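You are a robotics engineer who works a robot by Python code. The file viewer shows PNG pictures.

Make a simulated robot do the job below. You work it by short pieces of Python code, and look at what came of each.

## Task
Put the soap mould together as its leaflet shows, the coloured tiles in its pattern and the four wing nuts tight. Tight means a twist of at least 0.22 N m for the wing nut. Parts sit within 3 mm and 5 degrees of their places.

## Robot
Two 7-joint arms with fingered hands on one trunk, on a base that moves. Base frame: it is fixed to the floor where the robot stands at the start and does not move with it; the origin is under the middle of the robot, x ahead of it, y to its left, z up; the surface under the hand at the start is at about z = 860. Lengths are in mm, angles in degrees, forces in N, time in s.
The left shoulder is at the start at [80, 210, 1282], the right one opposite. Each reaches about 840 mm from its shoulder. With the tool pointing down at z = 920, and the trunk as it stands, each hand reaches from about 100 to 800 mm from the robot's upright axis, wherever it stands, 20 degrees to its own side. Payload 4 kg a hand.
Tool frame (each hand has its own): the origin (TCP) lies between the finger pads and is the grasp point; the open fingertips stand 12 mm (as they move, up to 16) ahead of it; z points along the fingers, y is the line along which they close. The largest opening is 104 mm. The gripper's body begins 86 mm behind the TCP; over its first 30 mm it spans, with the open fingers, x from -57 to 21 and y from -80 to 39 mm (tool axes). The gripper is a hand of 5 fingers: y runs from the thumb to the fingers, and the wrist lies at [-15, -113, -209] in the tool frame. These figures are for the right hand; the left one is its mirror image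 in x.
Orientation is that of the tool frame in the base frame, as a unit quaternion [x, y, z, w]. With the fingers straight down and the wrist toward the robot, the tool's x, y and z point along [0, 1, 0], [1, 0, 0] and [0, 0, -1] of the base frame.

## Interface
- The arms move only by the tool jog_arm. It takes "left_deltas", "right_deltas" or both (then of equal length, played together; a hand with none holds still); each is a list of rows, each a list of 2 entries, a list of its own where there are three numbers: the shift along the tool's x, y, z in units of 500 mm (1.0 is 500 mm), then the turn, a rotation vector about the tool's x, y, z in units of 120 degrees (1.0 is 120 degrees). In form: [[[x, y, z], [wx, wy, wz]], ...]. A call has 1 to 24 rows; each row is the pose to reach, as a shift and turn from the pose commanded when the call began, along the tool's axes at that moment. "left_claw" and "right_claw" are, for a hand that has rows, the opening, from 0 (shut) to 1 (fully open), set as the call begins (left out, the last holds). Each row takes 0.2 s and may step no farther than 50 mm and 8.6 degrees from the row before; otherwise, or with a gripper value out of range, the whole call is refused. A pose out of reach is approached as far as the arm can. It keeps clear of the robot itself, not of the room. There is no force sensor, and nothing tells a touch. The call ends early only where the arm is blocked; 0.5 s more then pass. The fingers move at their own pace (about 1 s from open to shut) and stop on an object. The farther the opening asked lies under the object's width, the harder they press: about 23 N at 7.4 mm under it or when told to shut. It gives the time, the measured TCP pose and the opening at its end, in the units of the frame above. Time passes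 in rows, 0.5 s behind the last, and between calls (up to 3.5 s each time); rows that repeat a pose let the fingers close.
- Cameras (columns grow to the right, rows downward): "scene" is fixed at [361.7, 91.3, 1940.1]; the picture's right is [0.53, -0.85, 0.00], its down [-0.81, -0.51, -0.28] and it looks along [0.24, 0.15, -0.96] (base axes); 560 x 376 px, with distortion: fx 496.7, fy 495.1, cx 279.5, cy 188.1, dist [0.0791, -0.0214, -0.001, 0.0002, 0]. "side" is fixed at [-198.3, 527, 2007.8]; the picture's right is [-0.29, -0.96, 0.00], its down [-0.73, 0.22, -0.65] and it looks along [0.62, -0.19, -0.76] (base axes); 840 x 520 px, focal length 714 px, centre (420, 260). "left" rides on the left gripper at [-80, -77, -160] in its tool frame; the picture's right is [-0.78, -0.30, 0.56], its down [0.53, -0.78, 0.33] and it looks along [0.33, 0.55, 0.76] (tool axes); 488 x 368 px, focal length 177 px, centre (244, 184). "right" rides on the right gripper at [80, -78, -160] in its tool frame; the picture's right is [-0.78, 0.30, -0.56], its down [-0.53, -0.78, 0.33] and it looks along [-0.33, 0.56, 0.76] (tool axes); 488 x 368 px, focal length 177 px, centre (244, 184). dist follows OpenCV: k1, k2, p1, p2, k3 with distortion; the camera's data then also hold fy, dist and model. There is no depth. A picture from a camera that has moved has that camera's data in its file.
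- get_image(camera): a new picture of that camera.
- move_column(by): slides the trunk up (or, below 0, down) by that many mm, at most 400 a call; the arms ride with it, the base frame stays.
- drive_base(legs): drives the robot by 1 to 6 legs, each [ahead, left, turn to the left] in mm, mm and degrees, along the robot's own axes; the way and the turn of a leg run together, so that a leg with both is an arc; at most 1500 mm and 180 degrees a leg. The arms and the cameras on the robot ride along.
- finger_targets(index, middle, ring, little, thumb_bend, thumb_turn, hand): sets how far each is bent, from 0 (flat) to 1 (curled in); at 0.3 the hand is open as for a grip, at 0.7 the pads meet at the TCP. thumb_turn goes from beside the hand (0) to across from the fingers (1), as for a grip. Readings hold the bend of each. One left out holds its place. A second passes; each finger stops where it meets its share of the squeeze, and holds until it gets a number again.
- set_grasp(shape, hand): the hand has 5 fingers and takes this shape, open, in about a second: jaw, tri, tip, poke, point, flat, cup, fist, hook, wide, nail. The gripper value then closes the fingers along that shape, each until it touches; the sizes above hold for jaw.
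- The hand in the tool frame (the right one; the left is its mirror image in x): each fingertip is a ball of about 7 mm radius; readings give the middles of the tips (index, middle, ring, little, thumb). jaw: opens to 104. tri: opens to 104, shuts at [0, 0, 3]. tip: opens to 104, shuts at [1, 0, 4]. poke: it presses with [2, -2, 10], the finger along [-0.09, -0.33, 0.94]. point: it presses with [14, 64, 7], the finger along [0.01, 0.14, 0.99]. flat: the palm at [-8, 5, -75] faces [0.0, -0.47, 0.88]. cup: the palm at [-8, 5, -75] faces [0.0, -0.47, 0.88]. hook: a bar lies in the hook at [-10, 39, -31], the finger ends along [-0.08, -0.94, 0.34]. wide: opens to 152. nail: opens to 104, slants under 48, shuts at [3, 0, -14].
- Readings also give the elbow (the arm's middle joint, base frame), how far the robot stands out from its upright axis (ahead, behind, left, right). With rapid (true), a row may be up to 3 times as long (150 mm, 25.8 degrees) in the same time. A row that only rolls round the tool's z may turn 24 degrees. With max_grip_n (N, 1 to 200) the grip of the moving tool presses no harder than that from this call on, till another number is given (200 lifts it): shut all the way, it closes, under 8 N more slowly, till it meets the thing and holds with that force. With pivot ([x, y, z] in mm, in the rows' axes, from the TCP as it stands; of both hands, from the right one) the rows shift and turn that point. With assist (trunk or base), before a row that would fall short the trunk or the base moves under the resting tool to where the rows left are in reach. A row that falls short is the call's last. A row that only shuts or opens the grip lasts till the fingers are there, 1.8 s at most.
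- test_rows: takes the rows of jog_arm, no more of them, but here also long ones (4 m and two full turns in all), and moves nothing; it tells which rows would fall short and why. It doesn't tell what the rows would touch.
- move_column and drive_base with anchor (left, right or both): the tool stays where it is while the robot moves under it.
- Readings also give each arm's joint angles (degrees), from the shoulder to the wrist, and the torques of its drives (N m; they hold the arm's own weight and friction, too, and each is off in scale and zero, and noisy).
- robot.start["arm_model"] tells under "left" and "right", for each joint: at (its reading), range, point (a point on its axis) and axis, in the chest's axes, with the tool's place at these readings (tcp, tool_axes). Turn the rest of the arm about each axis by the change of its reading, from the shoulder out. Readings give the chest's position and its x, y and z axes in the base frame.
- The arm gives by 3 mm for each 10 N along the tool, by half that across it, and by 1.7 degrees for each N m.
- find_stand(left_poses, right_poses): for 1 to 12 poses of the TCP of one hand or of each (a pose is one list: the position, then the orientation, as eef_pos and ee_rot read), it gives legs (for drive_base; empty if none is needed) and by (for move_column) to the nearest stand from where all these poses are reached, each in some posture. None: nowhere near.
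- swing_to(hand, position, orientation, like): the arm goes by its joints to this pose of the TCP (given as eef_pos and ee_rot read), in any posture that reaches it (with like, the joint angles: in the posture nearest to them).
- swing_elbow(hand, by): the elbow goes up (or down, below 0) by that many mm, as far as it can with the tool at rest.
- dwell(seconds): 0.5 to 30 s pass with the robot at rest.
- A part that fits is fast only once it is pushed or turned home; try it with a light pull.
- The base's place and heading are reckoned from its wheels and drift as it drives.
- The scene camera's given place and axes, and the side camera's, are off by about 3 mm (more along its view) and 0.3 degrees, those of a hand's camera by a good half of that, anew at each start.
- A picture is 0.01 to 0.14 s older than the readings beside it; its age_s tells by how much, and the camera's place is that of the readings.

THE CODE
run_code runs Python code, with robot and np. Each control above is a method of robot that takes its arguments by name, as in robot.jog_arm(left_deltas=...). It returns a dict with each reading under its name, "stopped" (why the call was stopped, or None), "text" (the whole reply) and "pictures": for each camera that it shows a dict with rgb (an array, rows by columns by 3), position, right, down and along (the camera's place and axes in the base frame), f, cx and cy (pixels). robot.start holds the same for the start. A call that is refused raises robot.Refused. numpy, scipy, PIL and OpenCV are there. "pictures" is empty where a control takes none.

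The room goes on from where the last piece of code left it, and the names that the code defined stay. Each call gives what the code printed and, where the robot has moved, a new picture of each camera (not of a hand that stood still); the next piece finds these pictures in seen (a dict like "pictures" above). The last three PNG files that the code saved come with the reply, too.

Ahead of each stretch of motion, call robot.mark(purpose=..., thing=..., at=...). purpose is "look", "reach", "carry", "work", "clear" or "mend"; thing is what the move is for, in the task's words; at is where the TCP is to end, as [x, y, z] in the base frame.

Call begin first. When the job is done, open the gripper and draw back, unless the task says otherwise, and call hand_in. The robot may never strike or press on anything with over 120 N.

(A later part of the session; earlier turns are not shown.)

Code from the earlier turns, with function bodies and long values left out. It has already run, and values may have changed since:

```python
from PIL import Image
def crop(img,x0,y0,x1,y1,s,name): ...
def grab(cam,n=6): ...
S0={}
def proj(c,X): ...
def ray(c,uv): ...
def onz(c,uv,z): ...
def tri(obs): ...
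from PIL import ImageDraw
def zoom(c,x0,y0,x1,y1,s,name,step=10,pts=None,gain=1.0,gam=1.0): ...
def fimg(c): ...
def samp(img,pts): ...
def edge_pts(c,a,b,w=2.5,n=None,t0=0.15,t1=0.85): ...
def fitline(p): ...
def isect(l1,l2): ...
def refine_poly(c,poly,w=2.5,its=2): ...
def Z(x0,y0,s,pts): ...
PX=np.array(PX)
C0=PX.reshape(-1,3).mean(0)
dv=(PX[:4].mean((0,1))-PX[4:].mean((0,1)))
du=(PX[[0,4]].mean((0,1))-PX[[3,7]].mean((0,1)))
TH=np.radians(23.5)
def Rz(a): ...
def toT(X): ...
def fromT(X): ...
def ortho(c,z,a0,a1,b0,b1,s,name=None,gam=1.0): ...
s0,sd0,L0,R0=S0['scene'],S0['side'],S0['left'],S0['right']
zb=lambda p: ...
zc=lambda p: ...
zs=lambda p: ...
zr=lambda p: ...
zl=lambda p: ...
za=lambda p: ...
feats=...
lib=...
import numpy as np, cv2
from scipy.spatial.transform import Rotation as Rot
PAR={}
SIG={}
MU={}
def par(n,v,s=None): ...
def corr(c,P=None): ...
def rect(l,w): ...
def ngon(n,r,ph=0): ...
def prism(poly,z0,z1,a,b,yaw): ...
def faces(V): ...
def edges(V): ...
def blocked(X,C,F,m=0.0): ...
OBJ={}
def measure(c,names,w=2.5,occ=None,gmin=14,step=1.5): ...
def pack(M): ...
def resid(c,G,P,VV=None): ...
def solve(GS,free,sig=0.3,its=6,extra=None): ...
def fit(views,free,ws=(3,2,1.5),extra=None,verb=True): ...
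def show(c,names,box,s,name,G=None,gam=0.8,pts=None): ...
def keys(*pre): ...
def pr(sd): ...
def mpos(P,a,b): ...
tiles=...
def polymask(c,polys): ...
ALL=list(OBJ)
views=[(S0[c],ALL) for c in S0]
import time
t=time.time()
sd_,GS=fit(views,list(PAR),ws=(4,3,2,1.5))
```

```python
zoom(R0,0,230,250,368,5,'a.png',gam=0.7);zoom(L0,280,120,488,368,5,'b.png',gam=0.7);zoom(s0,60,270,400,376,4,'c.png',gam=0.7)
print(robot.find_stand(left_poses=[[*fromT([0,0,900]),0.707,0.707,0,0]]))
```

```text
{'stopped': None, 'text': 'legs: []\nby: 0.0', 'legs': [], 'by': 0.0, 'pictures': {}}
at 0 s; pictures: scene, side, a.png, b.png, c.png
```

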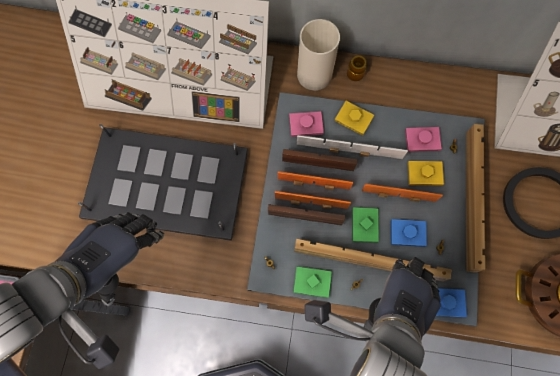

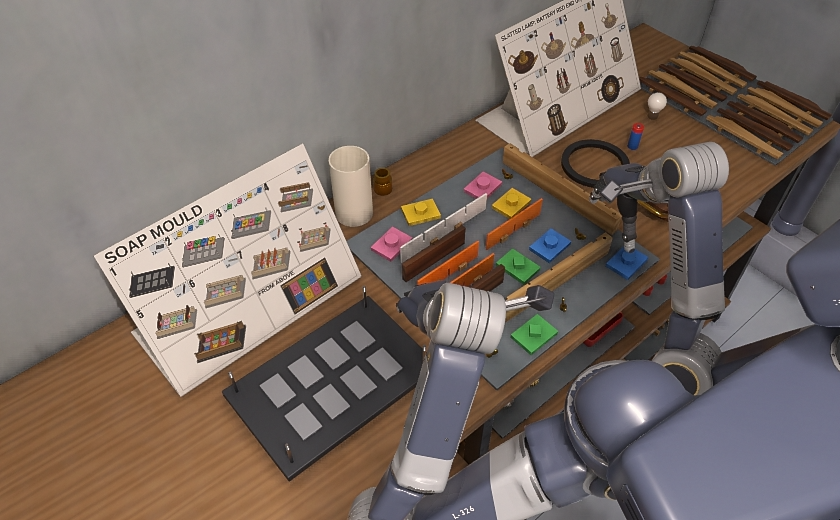

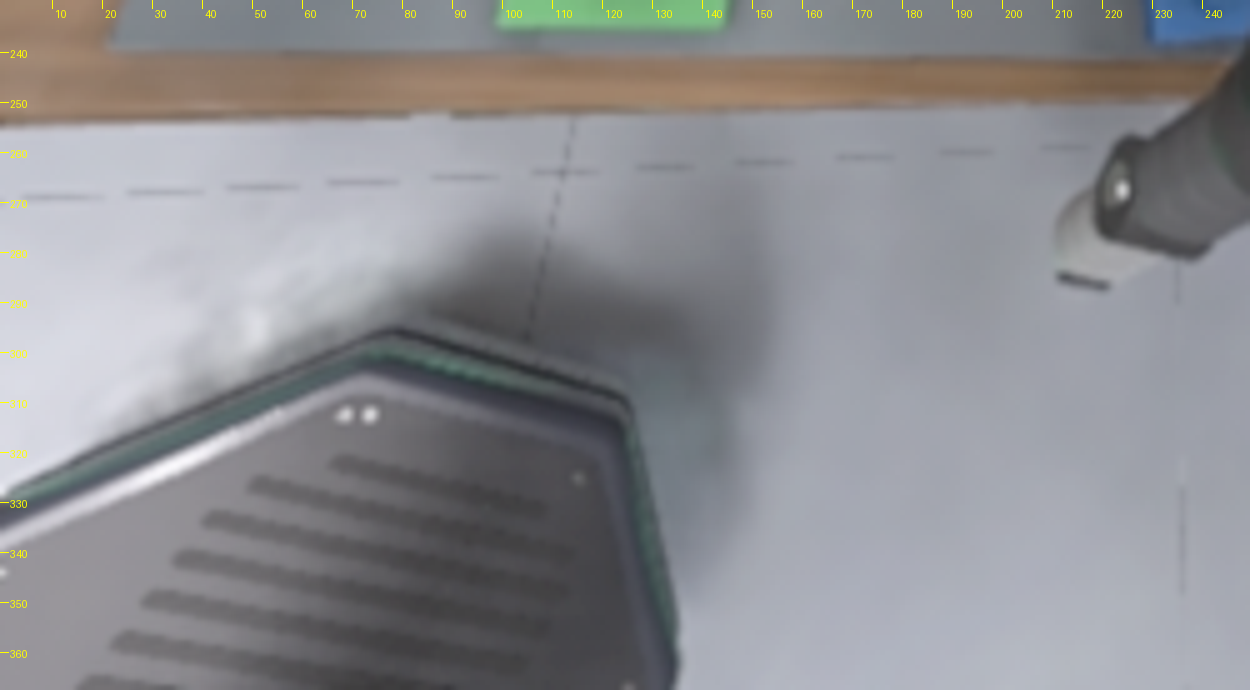

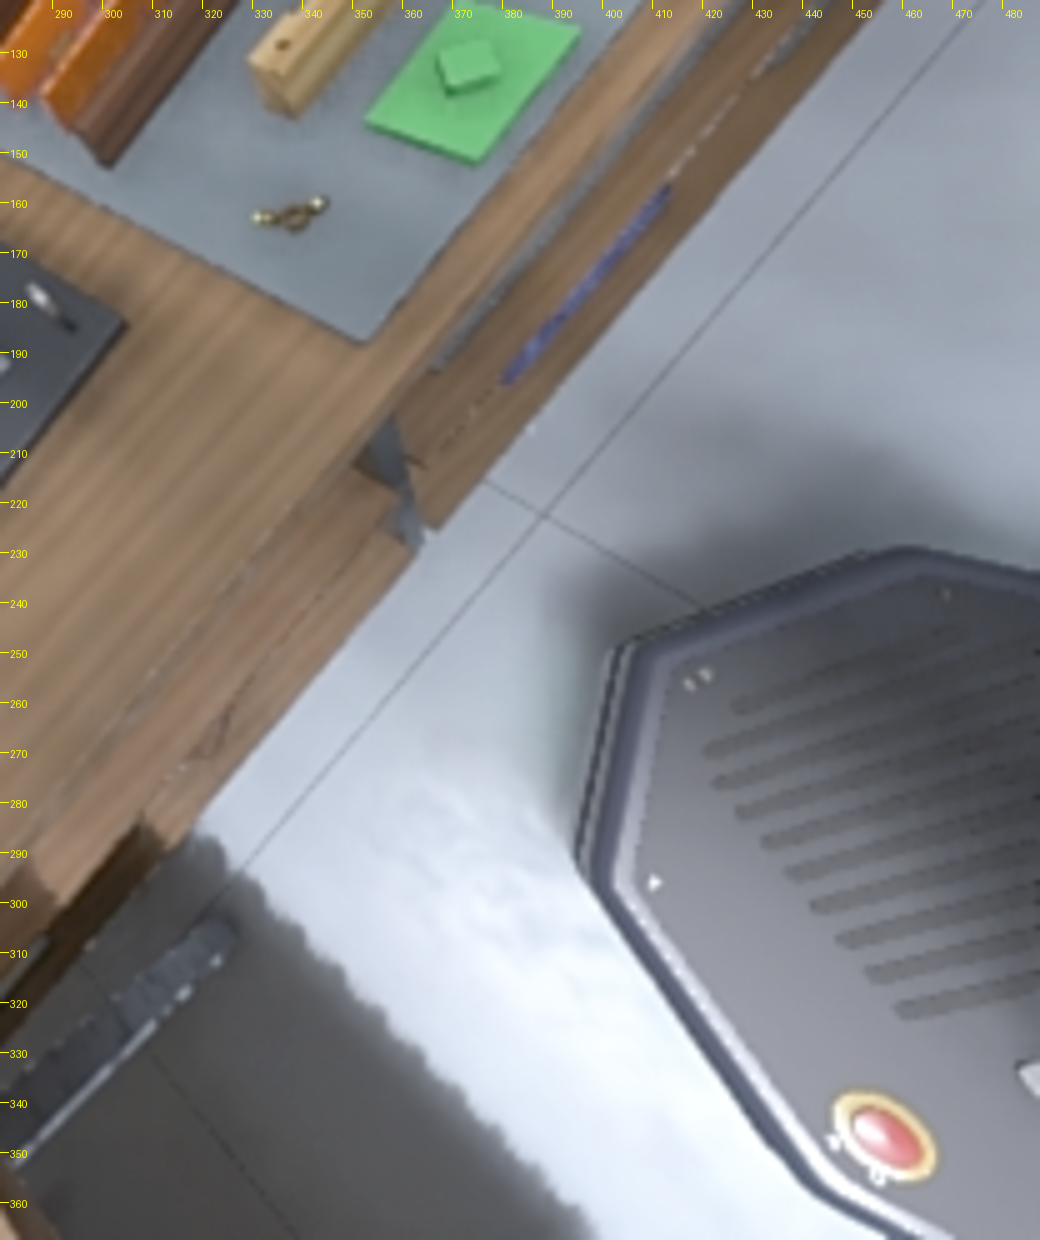

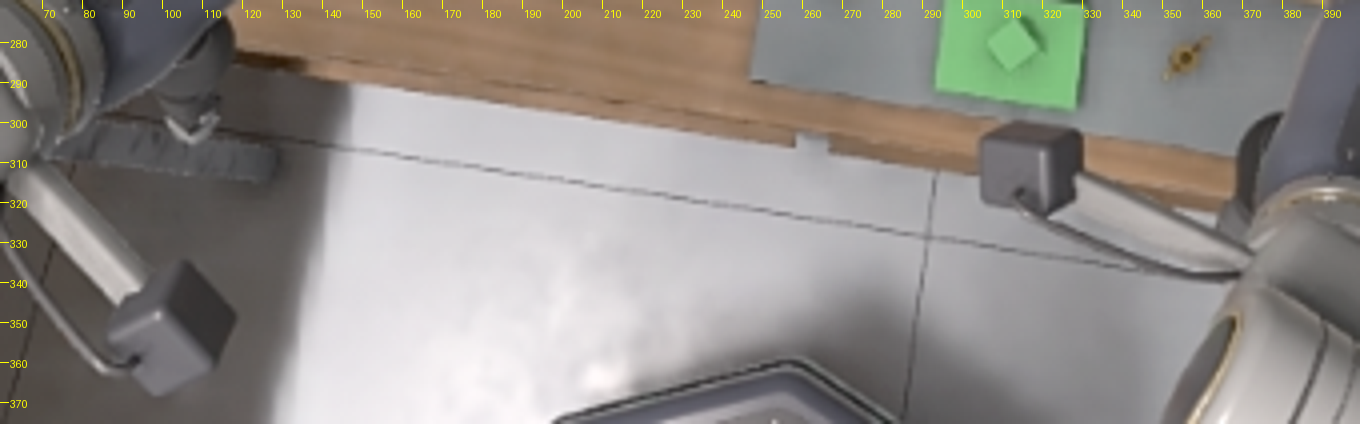

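```python
zoom(L0,180,230,400,368,6,'a.png',gam=0.6);zoom(s0,0,240,170,376,6,'b.png',gam=0.6);zoom(sd0,330,330,700,520,3.5,'c.png',gam=0.6)
cs,cd,cl,cr=[corr(S0[k]) for k in ['scene','side','left','right']]
zr2=lambda p:Z(0,230,5,p);zl2=lambda p:Z(280,120,5,p);zs2=lambda p:Z(60,270,4,p)
for o in [[(cs,zs2([795,357])),(cr,zr2([393,327])),(cl,zl2([614,647]))],[(cr,zr2([630,398])),(cl,zl2([905,546]))],[(cs,zs2([830,153])),(cl,zl2([438,529]))],[(cs,zs2([276,150])),(cl,zl2([222,920]))],[(cs,zs2([930,238])),(cl,zl2([545,516])),(cr,zr2([565,172]))]]:
    X,e=tri(o);print(X,toT(X),*e)
print(toT(onz(cr,zr2([200,120]),870)),toT(onz(cs,zs2([600,103]),870)))
```

```text
[250.5 106.1 148.5] [-385.2 -244.4  148.5] [0.1 0.5] [-0.1 -0.4] [ 0.1 -0. ]
[ 250.5 -101.8  209.4] [-468.1 -435.   209.4] [0.2 2.2] [-3.3 -0.8]
[407.6 170.6 160.7] [-215.4 -247.9  160.7] [0.  0.2] [-0.2 -0.1]
[ 113.5  688.2 -240.5] [-278.7  344.  -240.5] [0.3 0.2] [-0.2  0.1]
[396.2  58.3  -0.6] [-270.7 -346.4   -0.6] [-0.2  0.2] [-0.3 -0.1] [0.2 0.1]
[-236.8 -248.2  870. ] [-237.5 -146.4  870. ]
at 0 s; pictures: a.png, b.png, c.png
```

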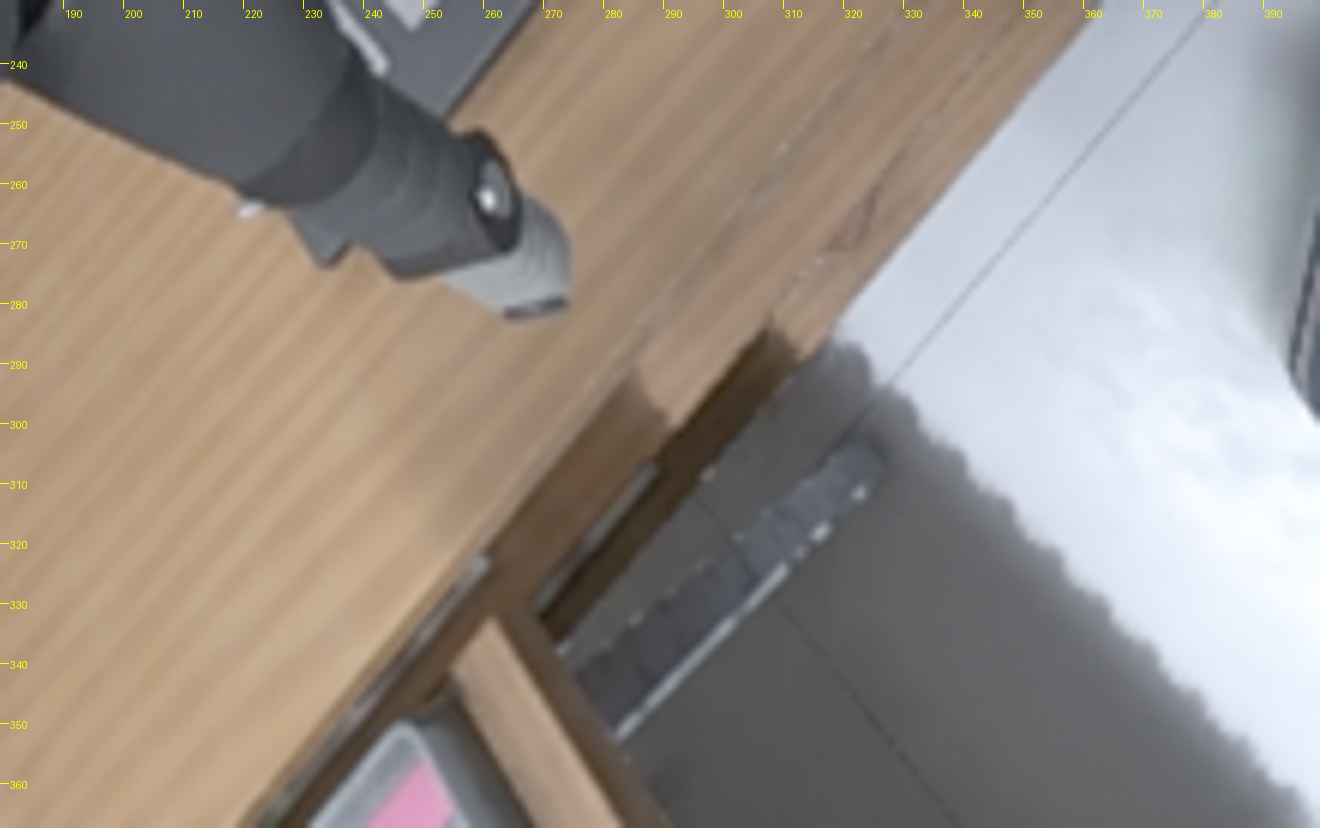

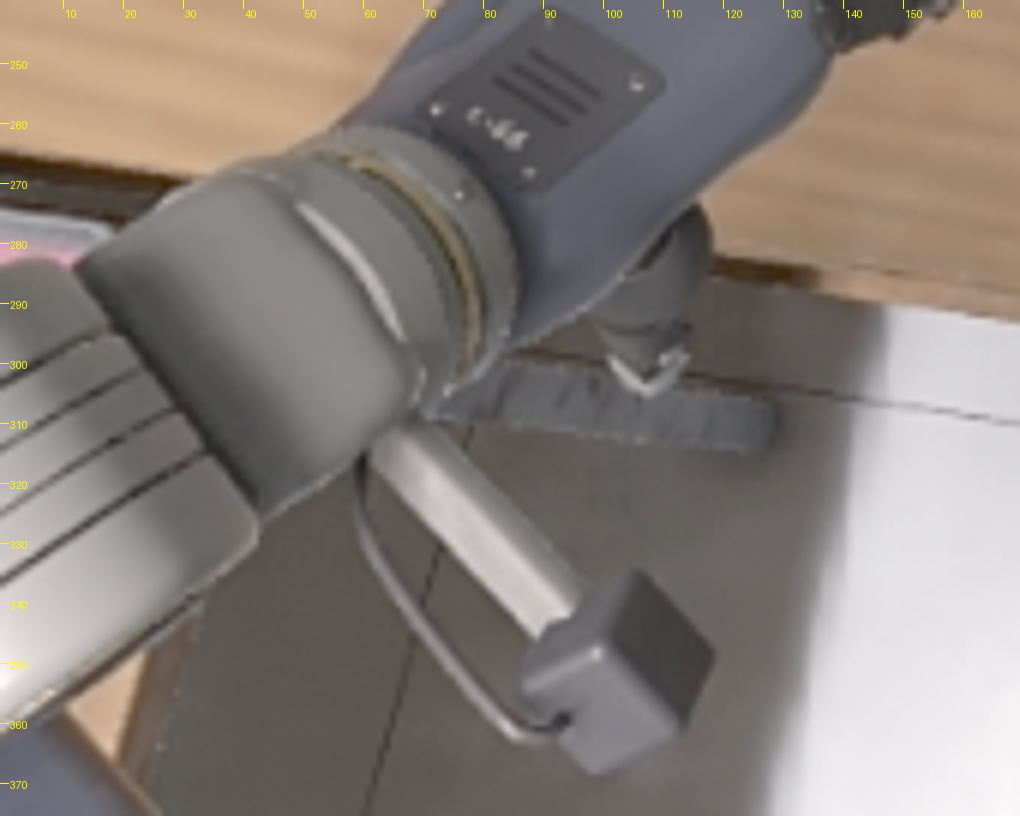

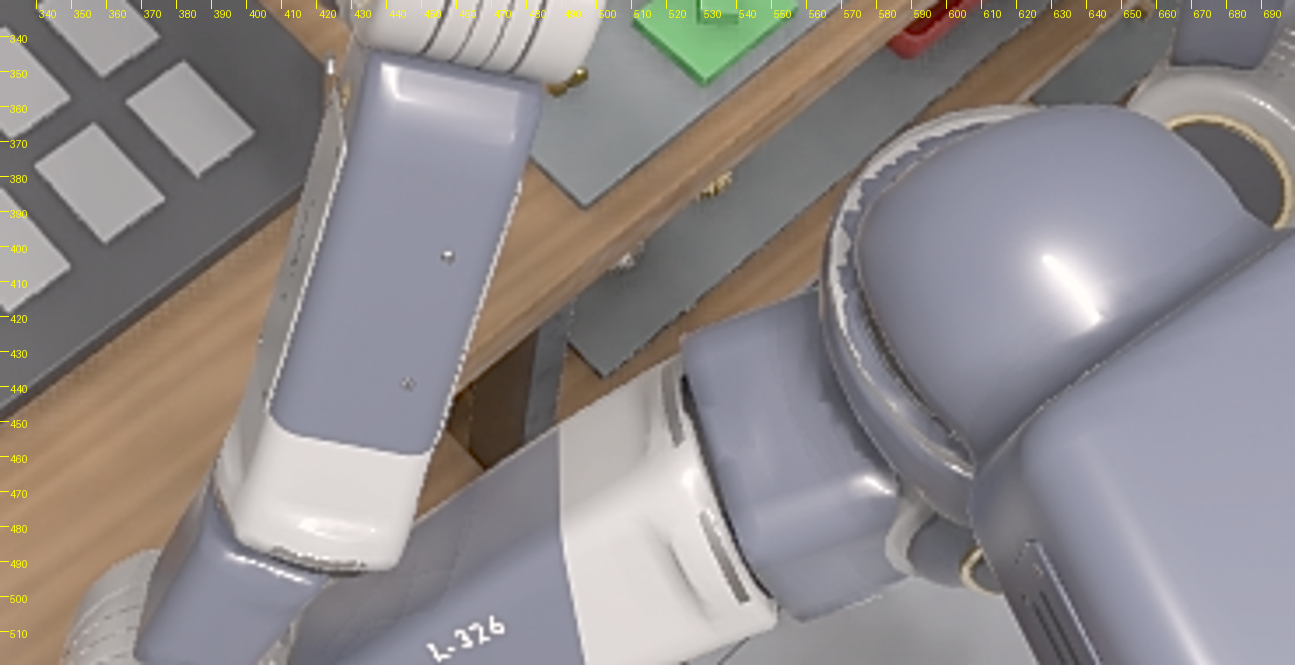

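```python
AM=robot.start['arm_model']
def rotm(ax,deg):
    ax=np.array(ax,float);ax/=np.linalg.norm(ax);return Rot.from_rotvec(np.multiply.outer(np.radians(deg),ax)).as_matrix()
class Arm:
    def __init__(s,side):
        m=AM[side];s.q0=np.array(m['at']);s.rng=np.array(m['range']);s.p=np.array(m['point']);s.ax=np.array(m['axis']);s.ax/=np.linalg.norm(s.ax,axis=1)[:,None]
        s.tcp=np.array(m['tcp']);s.R=np.array(m['tool_axes']).T;s.side=side
        # zero pose
        R=np.eye(3);t=np.zeros(3);P=[];A=[]
        for i in range(7):
            P.append(R@s.p[i]+t);A.append(R@s.ax[i]);Ri=rotm(s.ax[i],-s.q0[i]);t=R@(s.p[i]-Ri@s.p[i])+t;R=R@Ri
        s.P0=np.array(P);s.A0=np.array(A);s.tcp0=R@s.tcp+t;s.R0=R@s.R
    def fk(s,q):
        R=np.eye(3);t=np.zeros(3);P=[];A=[]
        for i in range(7):
            P.append(R@s.P0[i]+t);A.append(R@s.A0[i]);Ri=rotm(s.A0[i],q[i]);t=R@(s.P0[i]-Ri@s.P0[i])+t;R=R@Ri
        return R@s.tcp0+t,R@s.R0,np.array(P),np.array(A)
ARM={k:Arm(k) for k in ['left','right']}
np.set_printoptions(precision=2)
for k,a in ARM.items(): print(k,a.P0,a.A0,a.tcp0,a.R0,sep='\n')
# knobs
MU['m.pa']=80;SIG['m.pa']=0.1;MU['m.pb']=60;SIG['m.pb']=0.1
par('knob.h',24)
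for k,r in dict(pink=15,yel=15,grn=15,blu=15).items(): par('knob.r'+k,r)
KN=dict(pink=(16,0),yel=(6,30),grn=(4,0),blu=(8,22.5))
for n in tiles:
    k=n[:-1]
    OBJ[n+'k']=dict(f=lambda P,n=n,k=k:prism(ngon(KN[k][0],P['knob.r'+k],KN[k][1]),P['z.mat']+P['tile.h'],P['z.mat']+P['knob.h'],P[n+'.a'],P[n+'.b'],P[n+'.yaw']),mode='top',on=n,mg=0.8,gmin=5,solid=False)
par('stud.a',88.5);par('stud.b',146);par('stud.top',944);par('stud.r',3)
for i,(sa,sb) in enumerate([(1,1),(1,-1),(-1,1),(-1,-1)]):
    OBJ['stud%d'%i]=dict(f=lambda P,sa=sa,sb=sb:prism(ngon(8,P['stud.r']),P['m.z'],P['stud.top'],*mpos(P,sa*P['stud.a'],sb*P['stud.b'])),solid=False)
PAR['m.z']=881
show(sd0,[n+'k' for n in tiles],(360,160,570,300),7,'a.png');show(s0,[n+'k' for n in tiles],(280,95,460,250),8,'b.png');show(sd0,['base']+['stud%d'%i for i in range(4)],(210,275,430,490),6,'c.png')
```

```text
left
[[  77.4   207.9    70.6 ]
 [  77.55  207.98    0.6 ]
 [  77.74  208.19  -89.44]
 [  58.15  208.49 -299.42]
 [  78.35  208.74 -395.36]
 [  78.74  209.08 -599.37]
 [  78.89  209.11 -669.39]]
[[-0. -0.  1.]
 [-0. -1. -0.]
 [-0. -0.  1.]
 [-0. -1. -0.]
 [-0. -0.  1.]
 [-0. -1. -0.]
 [-0. -0.  1.]]
[  43.97  194.4  -834.9 ]
[[ 0.   0.8 -0.6]
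 [ 1.   0.   0. ]
 [ 0.  -0.6 -0.8]]
right
[[  77.4  -212.1    69.9 ]
 [  77.5  -211.97   -0.1 ]
 [  77.68 -211.88  -90.17]
 [  58.1  -211.57 -300.12]
 [  78.27 -211.42 -396.01]
 [  78.68 -211.05 -600.09]
 [  78.83 -210.96 -670.11]]
[[ 0.  0. -1.]
 [-0. -1. -0.]
 [ 0.  0. -1.]
 [-0. -1. -0.]
 [ 0.  0. -1.]
 [-0. -1. -0.]
 [ 0.  0. -1.]]
[  43.82 -195.7  -835.51]
[[ 0.   0.8 -0.6]
 [ 1.   0.   0. ]
 [ 0.  -0.6 -0.8]]
at 0 s; pictures: a.png, b.png, c.png
```

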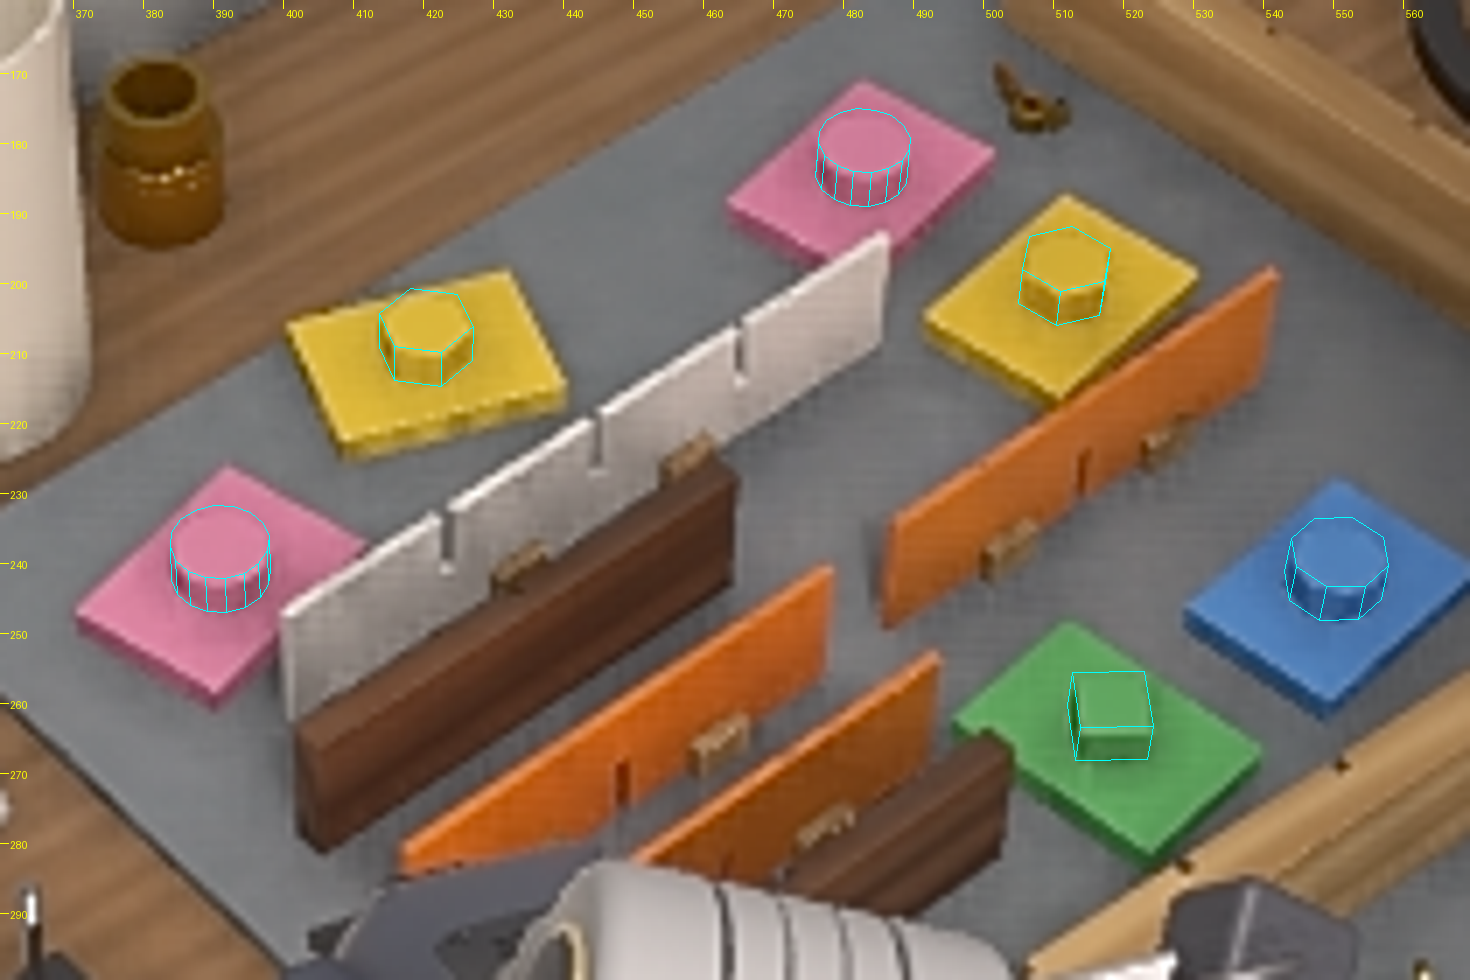

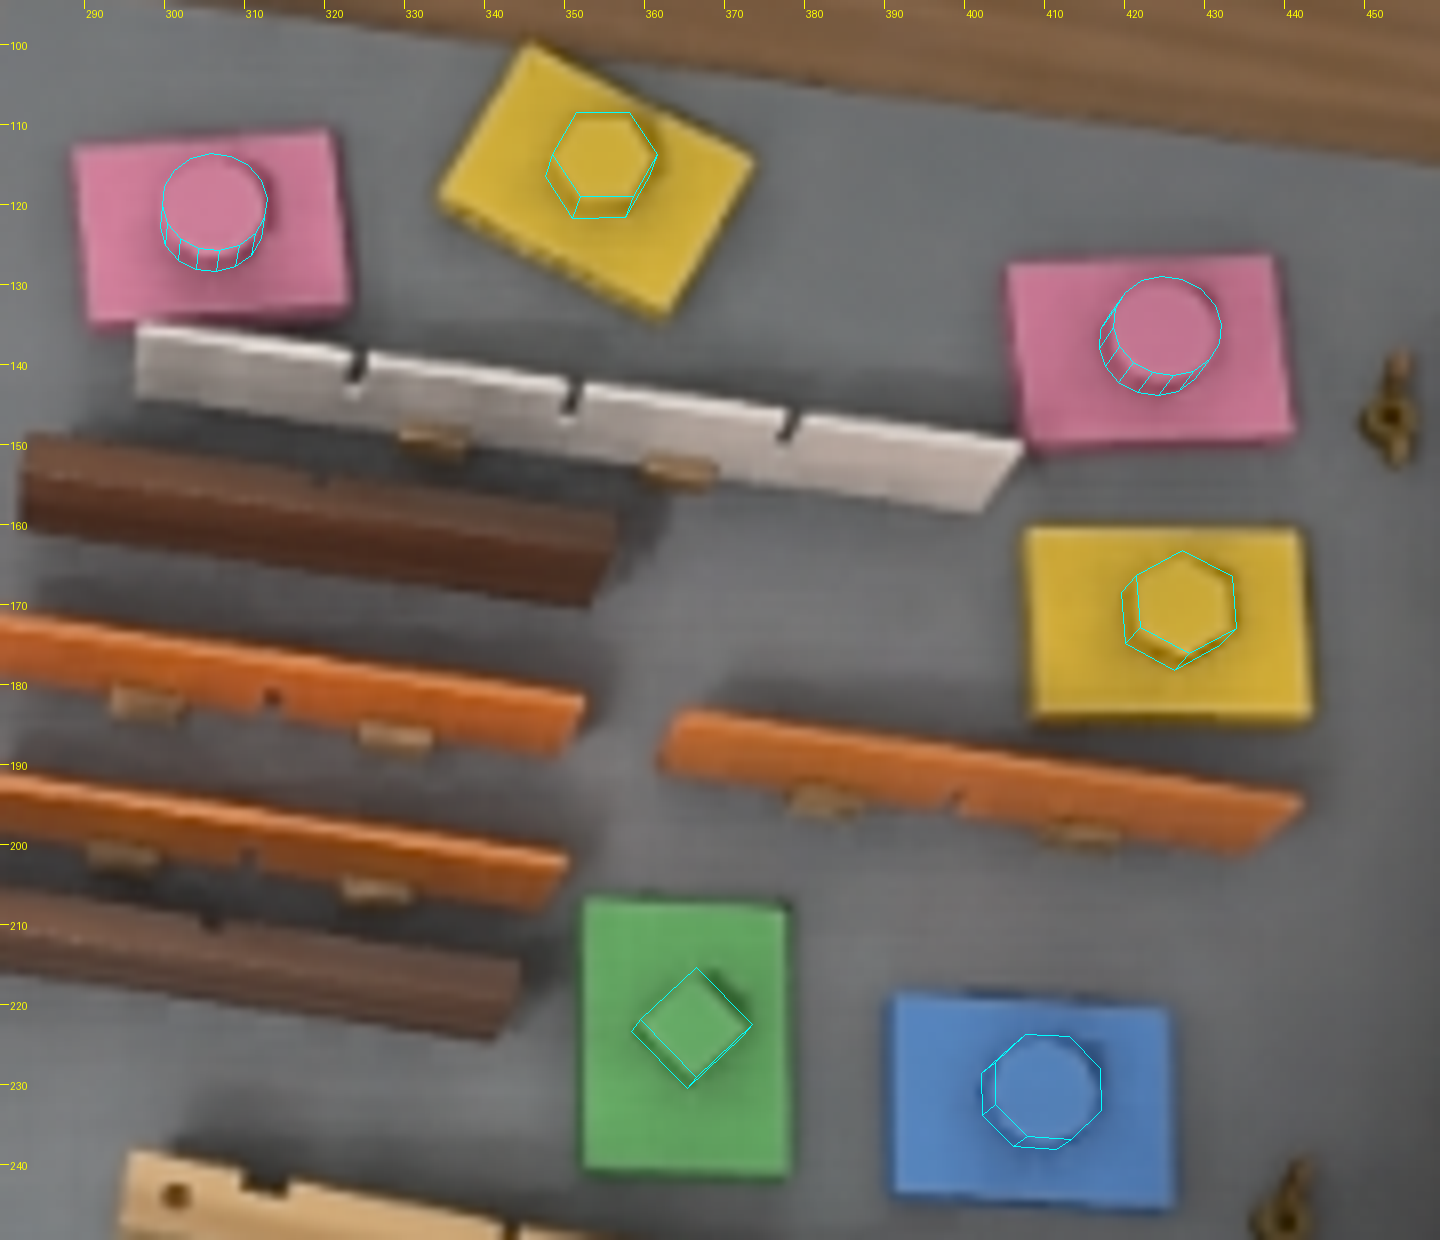

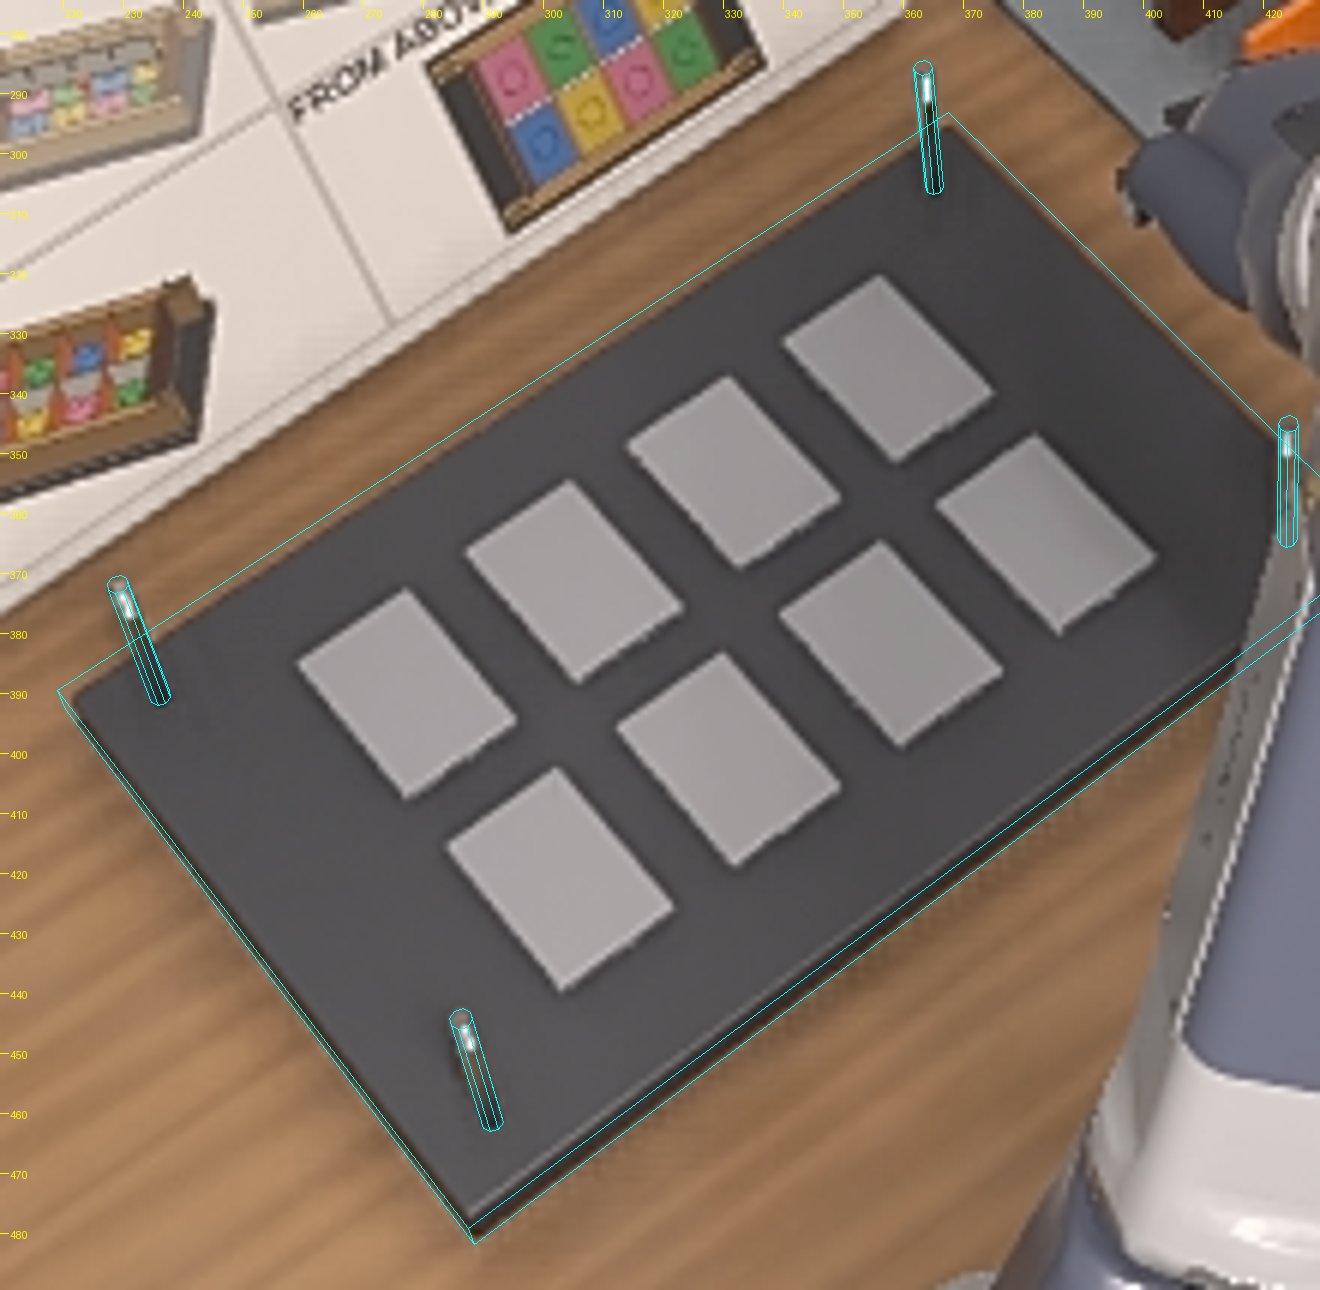

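```python
def toolR(yaw,pitch=0,roll=0):
    # yaw: direction of tool y (deg, in the frame used); z down
    y=np.radians(yaw);Y=np.array([np.cos(y),np.sin(y),0]);Zz=np.array([0,0,-1.]);X=np.cross(Y,Zz)
    R=np.stack([X,Y,Zz],1)
    return R@rotm([1,0,0],-pitch)@rotm([0,1,0],roll)
def Ry(d): return rotm([0,1,0],d)
def Rzd(d): return rotm([0,0,1],d)
PSI=np.arange(-180,180,5.)
def ik(side,p,R,branch=(1,-1)):
    # p,R in chest frame; returns q (n,7), elbow (n,3), margin
    A=ARM[side];sg=1 if side=='left' else -1
    S=np.array([77.5,A.P0[1,1],0.3]);wt=np.array([15.*sg,-113,-209]);W=p+R@wt;D=W-S;d=np.linalg.norm(D)
    l=np.hypot(300,20)
    if d>2*l-0.5: return None
    bend=2*np.degrees(np.arccos(d/2/l));q4=bend-2*np.degrees(np.arctan(20/300))
    U=np.array([-20,0,-300.]);F=Ry(-q4)@np.array([20,0,-300.]);D0=U+F
    e1=D0/np.linalg.norm(D0);e2=U-(U@e1)*e1;e2/=np.linalg.norm(e2);B0=np.stack([e1,e2,np.cross(e1,e2)],1)
    f1=D/d;dn=np.array([0,0,-1.]);f2=dn-(dn@f1)*f1;f2/=np.linalg.norm(f2);B1=np.stack([f1,f2,np.cross(f1,f2)],1)
    Rs=rotm(f1,PSI*sg)@B1@B0.T
    def zyz(M,s):
        b=s*np.arccos(np.clip(M[:,2,2],-1,1));sb=np.sin(-b)+1e-12
        a=np.arctan2(M[:,1,2]/sb,M[:,0,2]/sb);c=np.arctan2(M[:,2,1]/sb,-M[:,2,0]/sb)
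        return np.degrees(a)*sg,np.degrees(b),np.degrees(c)*sg
    q1,q2,q3=zyz(Rs,branch[0]);R0=np.array([[0,0.7969,-0.6041],[1,0,0],[0,-0.6041,-0.7969]])
    Rw=np.transpose(Rs@Ry(-q4),(0,2,1))@R@R0.T
    q5,q6,q7=zyz(Rw,branch[1])
    q=np.stack([q1,q2,q3,np.full(len(PSI),q4),q5,q6,q7],1)
    mg=np.minimum(q-A.rng[:,0],A.rng[:,1]-q).min(1)
    return q,S+Rs@U,mg
for side,br in [('right',(1,-1)),('left',(-1,-1))]:
    A=ARM[side];q,E,mg=ik(side,A.tcp,A.R,br);i=np.linalg.norm(E-A.p[3],axis=1).argmin();print(side,PSI[i],q[i],A.q0)
def reach(side,stand,pT,yaw,pitch=0,zs=1281.6,psi=(-10,100),full=False):
    a,b,h=stand;p=(np.array(pT,float)-[a,b,zs])@Rz(np.radians(h));R=toolR(yaw-h,pitch)
    r=ik(side,p,R)
    if r is None: return -99
    q,E,mg=r;k=(PSI>=psi[0])&(PSI<=psi[1]);mg=np.where(k,mg,-999)
    if full: i=mg.argmax();return mg[i],PSI[i],q[i],E[i]
    return mg.max()
print(reach('right',(-657,-242,-23.5),(-100,-500,900),0,full=True),reach('left',(-657,-242,-23.5),(0,0,900),40,full=True))
PTS=dict(pink1=(180,-295,888),yel1=(211,-403,888),pink2=(181,-564,888),yel2=(100,-575,888),grn1=(-38,-454,888),blu1=(-42,-548,888),grn2=(-178,-356,888),blu2=(-177,-635,888),padFL=(32,87,900),padFR=(32,-93,900),padNL=(-48,87,900),padNR=(-48,-93,900),wA=(-117,-466,905),wB=(55,-676,905),wFar=(81,-3,960),wNear=(-96,-3,960),e1=(88,-334,908),e2=(-41,-322,908),eL=(-8,121,960),eR=(-8,-127,960),wh=(129,-400,908),or3=(40,-520,908),sFL=(81,143,945),sFR=(81,-149,945),sNL=(-96,143,945),sNR=(-96,-149,945),nut4=(172,-634,880))
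def table(side,stand,m=8,pitch=0):
    print(side,stand)
    for k,p in PTS.items():
        ys=np.arange(-180,180,10);ok=np.array([reach(side,stand,p,y,pitch) for y in ys])>m
        print('  %-6s'%k,''.join('#' if o else ('|' if y%90==0 else '.') for o,y in zip(ok,ys)),(ys[ok].min(),ys[ok].max()) if ok.any() else '')
table('right',(-540,-130,10));table('left',(-540,-420,-23.5));table('left',(-540,-130,10))
```

```text
right -20.0 [ -48.78   55.6    23.84  100.87  -39.07 -110.64    0.3 ] [ -50.79   56.29   26.4   100.93  -41.13 -109.78   -1.19]
left 40.0 [ -95.46  -67.89  143.5   129.79   81.62 -113.06   25.91] [ -97.14  -66.55  145.11  129.87   80.68 -115.28   25.59]
(np.float64(60.777930090006215), np.float64(55.0), array([ 14.04,  54.55, -70.27,  62.78,  35.8 , -54.09,  24.09]), array([ 306.21, -288.56, -179.21])) (np.float64(41.96086939096293), np.float64(-10.0), array([ 13.59,  29.24,  19.1 ,  77.61, -28.27, -73.04,  30.85]), array([ 205.45,  232.17, -270.7 ]))
right (-540, -130, 10)
  pink1  |........|..############...|........ (np.int64(-60), np.int64(50))
  yel1   |........|...########......|........ (np.int64(-50), np.int64(20))
  pink2  |........|..#######........|........ (np.int64(-60), np.int64(0))
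  yel2   |.......###############....|........ (np.int64(-100), np.int64(40))
  grn1   |....##############################. (np.int64(-130), np.int64(160))
  blu1   |.###############################... (np.int64(-160), np.int64(140))
  grn2   #####....|#######.|....#.########### (np.int64(-180), np.int64(170))
  blu2   |.###############################... (np.int64(-160), np.int64(140))
  padFL  |........|......############........ (np.int64(-20), np.int64(90))
  padFR  |........#######################.... (np.int64(-90), np.int64(130))
  padNL  |........|....#################..... (np.int64(-40), np.int64(120))
  padNR  ###......########################### (np.int64(-180), np.int64(170))
  wA     #......############################# (np.int64(-180), np.int64(170))
  wB     |......##############......|........ (np.int64(-110), np.int64(20))
  wFar   |........|...################....... (np.int64(-50), np.int64(100))
  wNear  ##.......|..######################## (np.int64(-180), np.int64(170))
  e1     |.....#######################....... (np.int64(-120), np.int64(100))
  e2     ##......############################ (np.int64(-180), np.int64(170))
  eL     |........|.....##############....... (np.int64(-30), np.int64(100))
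  eR     |........|########################## (np.int64(-80), np.int64(170))
  wh     |.......##################.|........ (np.int64(-100), np.int64(70))
  or3    |...#######################|........ (np.int64(-140), np.int64(80))
  sFL    |........|........|..##....|........ (np.int64(30), np.int64(40))
  sFR    |........#####################...... (np.int64(-90), np.int64(110))
  sNL    |........|....##################.... (np.int64(-40), np.int64(130))
  sNR    #####....|.######################### (np.int64(-180), np.int64(170))
  nut4   |........|....##..|........|........ (np.int64(-40), np.int64(-30))
left (-540, -420, -23.5)
  pink1  |........|.################|........ (np.int64(-70), np.int64(80))
  yel1   |........|..############...|........ (np.int64(-60), np.int64(50))
  pink2  |........|..#########......|........ (np.int64(-60), np.int64(20))
  yel2   |.......################...|........ (np.int64(-100), np.int64(50))
  grn1   ###########################|....#### (np.int64(-180), np.int64(170))
  blu1   ############################......## (np.int64(-180), np.int64(170))
  grn2   ##############....|####....|######## (np.int64(-180), np.int64(170))
  blu2   #########################..|..###### (np.int64(-180), np.int64(170))
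  padFL  |........|....###################... (np.int64(-40), np.int64(140))
  padFR  |...##############################.. (np.int64(-140), np.int64(150))
  padNL  #........|.######################### (np.int64(-180), np.int64(170))
  padNR  |###############################.... (np.int64(-170), np.int64(130))
  wA     ########################...|..###### (np.int64(-180), np.int64(170))
  wB     |.......##############.....|........ (np.int64(-100), np.int64(30))
  wFar   |........|.######################... (np.int64(-70), np.int64(140))
  wNear  |...####.|.....##################... (np.int64(-140), np.int64(140))
  e1     |...############################.... (np.int64(-140), np.int64(130))
  e2     ###########################|.....### (np.int64(-180), np.int64(170))
  eL     |........|...######################. (np.int64(-50), np.int64(160))
  eR     |..############################..... (np.int64(-150), np.int64(120))
  wh     |......#####################........ (np.int64(-110), np.int64(90))
  or3    |...#########################....... (np.int64(-140), np.int64(100))
  sFL    |........|.......#############...... (np.int64(-10), np.int64(110))
  sFR    |.....##########################.... (np.int64(-120), np.int64(130))
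  sNL    |........|.######################### (np.int64(-70), np.int64(170))
  sNR    ########.|.....##############.....## (np.int64(-180), np.int64(170))
  nut4   |........|....###.|........|........ (np.int64(-40), np.int64(-20))
left (-540, -130, 10)
  pink1  |........|........|........|........ 
  yel1   |........|........|........|........ 
  pink2  |........|........|........|........ 
  yel2   |........|........|........|........ 
  grn1   |........|........|........|........ 
  blu1   |........|........|........|........ 
  grn2   |....##################....|........ (np.int64(-130), np.int64(40))
  blu2   |........|........|........|........ 
  padFL  |........#####################...... (np.int64(-90), np.int64(110))
  padFR  |........#################.|........ (np.int64(-90), np.int64(70))
  padNL  |.##############################.... (np.int64(-160), np.int64(130))
  padNR  |...##########################...... (np.int64(-140), np.int64(110))
  wA     |........|.#####..|........|........ (np.int64(-70), np.int64(-30))
  wB     |........|........|........|........ 
  wFar   |........|#################|........ (np.int64(-80), np.int64(80))
  wNear  ############################........ (np.int64(-180), np.int64(90))
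  e1     |........|........|........|........ 
  e2     |........############......|........ (np.int64(-90), np.int64(20))
  eL     |.....########################...... (np.int64(-120), np.int64(110))
  eR     |.....######################........ (np.int64(-120), np.int64(90))
  wh     |........|........|........|........ 
  or3    |........|........|........|........ 
  sFL    |........|..################........ (np.int64(-60), np.int64(90))
  sFR    |........|.############....|........ (np.int64(-70), np.int64(40))
  sNL    |#############################...... (np.int64(-170), np.int64(110))
  sNR    |##########################|........ (np.int64(-170), np.int64(80))
  nut4   |........|........|........|........
at 0 s; pictures: none, as the robot has not moved
```

```python
def wd(side,stand,pT,yaw,zs=1281.6):
    a,b,h=stand;p=(np.array(pT,float)-[a,b,zs])@Rz(np.radians(h));R=toolR(yaw-h);sg=1 if side=='left' else -1
    return np.linalg.norm(p+R@[15.*sg,-113,-209]-[77.5,ARM[side].P0[1,1],0])
T1=[('left',(180,-295,892),-35),('left',(181,-564,892),-30),('left',(211,-403,892),-51.5),('left',(100,-575,892),-22.6),('left',(-177,-635,892),-39),('left',(-178,-356,892),-44.5),('left',(32,87,900),45),('left',(-48,87,900),45),('left',(-96,-3,930),0),('left',(-96,-3,1020),0),('left',(-117,-466,910),-3),('right',(55,-676,910),92.5),('right',(55,-676,1000),92.5)]
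res=[]
for h in [-25,-20,-15,-10,-5,0]:
  for b in range(-520,-380,20):
    st=(-535,b,h);d=[wd(s,st,p,y) for s,p,y in T1];res.append((max(d),st,np.round(d),[round(reach(s,st,p,y)) for s,p,y in T1]))
for r in sorted(res,key=lambda r:r[0])[:6]:print(*r)
T2=[('right',(81,-3,930),0),('right',(88,-334,910),0),('right',(-8,-127,930),90),('left',(-41,-322,910),0),('left',(-8,121,930),-90),('right',(129,-400,910),0),('right',(-8,-3,930),0),('right',(40,-520,910),0),('right',(-8,57,930),90),('right',(172,-634,885),-10),('right',(-65,-618,885),-20),('left',(-172,-446,885),-40),('left',(81,143,945),-40),('left',(81,143,945),50),('right',(81,-149,945),-40),('right',(81,-149,945),80)]
res=[]
for h in [-5,0,5,10,15,20,25]:
  for b in range(-260,-80,20):
    st=(-535,b,h);d=[wd(s,st,p,y) for s,p,y in T2];res.append((max(d),st,np.round(d),[round(reach(s,st,p,y)) for s,p,y in T2]))
for r in sorted(res,key=lambda r:r[0])[:6]:print(*r)
```

```text
602.6635937428323 (-535, -500, -10) [557. 575. 603. 506. 346. 255. 518. 466. 411. 389. 287. 597. 579.] [35, 24, -99, 56, 44, 15, 51, 48, 27, 18, 32, 4, 22]
602.8822789910336 (-535, -480, -10) [554. 582. 603. 515. 361. 252. 506. 452. 395. 373. 297. 599. 581.] [36, 20, -99, 53, 44, 16, 54, 47, 27, 18, 33, 0, 20]
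603.1084248496521 (-535, -520, -10) [560. 569. 603. 498. 333. 259. 531. 480. 427. 405. 278. 595. 577.] [33, 28, -99, 58, 42, 13, 46, 50, 27, 19, 30, 7, 23]
603.7637596111739 (-535, -460, -10) [551. 589. 604. 524. 375. 251. 494. 439. 380. 357. 308. 603. 585.] [37, 13, -99, 49, 45, 17, 52, 46, 27, 18, 32, -99, 17]
606.3654219876289 (-535, -440, -10) [550. 597. 605. 534. 391. 252. 483. 426. 366. 341. 320. 606. 589.] [38, 4, -99, 45, 46, 19, 51, 45, 27, 18, 32, -99, 14]
610.835700766962 (-535, -420, -10) [549. 606. 608. 544. 407. 254. 472. 414. 352. 326. 333. 611. 593.] [38, -99, -99, 41, 47, 20, 50, 45, 27, 18, 32, -99, 9]
565.9197988645764 (-535, -200, 10) [561. 431. 478. 498. 565. 468. 503. 409. 565. 566. 367. 490. 556. 510. 526. 531.] [33, 55, 57, 47, 31, 58, 43, 44, 30, 30, 43, 57, 35, 45, 31, 46]
573.5956669946204 (-535, -180, 15) [529. 414. 454. 526. 574. 454. 470. 407. 534. 566. 374. 517. 565. 527. 495. 508.] [47, 49, 57, 48, 25, 51, 40, 41, 45, 30, 41, 52, 30, 45, 29, 55]
574.4732668778503 (-535, -180, 10) [548. 430. 472. 512. 557. 469. 488. 417. 553. 574. 378. 506. 548. 509. 514. 526.] [39, 56, 57, 47, 35, 56, 43, 44, 36, 25, 42, 56, 39, 44, 31, 48]
575.1894826680183 (-535, -160, 15) [516. 414. 449. 540. 567. 457. 456. 416. 523. 575. 387. 533. 559. 527. 484. 505.] [48, 48, 57, 43, 29, 52, 40, 41, 49, 24, 41, 45, 34, 45, 30, 54]
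577.368402481561 (-535, -220, 10) [575. 434. 485. 486. 572. 467. 518. 403. 577. 558. 357. 475. 563. 512. 537. 536.] [25, 54, 57, 46, 26, 59, 44, 44, 23, 34, 43, 56, 31, 47, 31, 44]
579.5349841771871 (-535, -140, 20) [485. 401. 428. 567. 579. 449. 424. 420. 494. 580. 399. 560. 571. 546. 455. 486.] [47, 45, 54, 29, 22, 48, 38, 38, 59, 21, 39, 33, 27, 40, 29, 55]
at 0 s; pictures: none, as the robot has not moved
```

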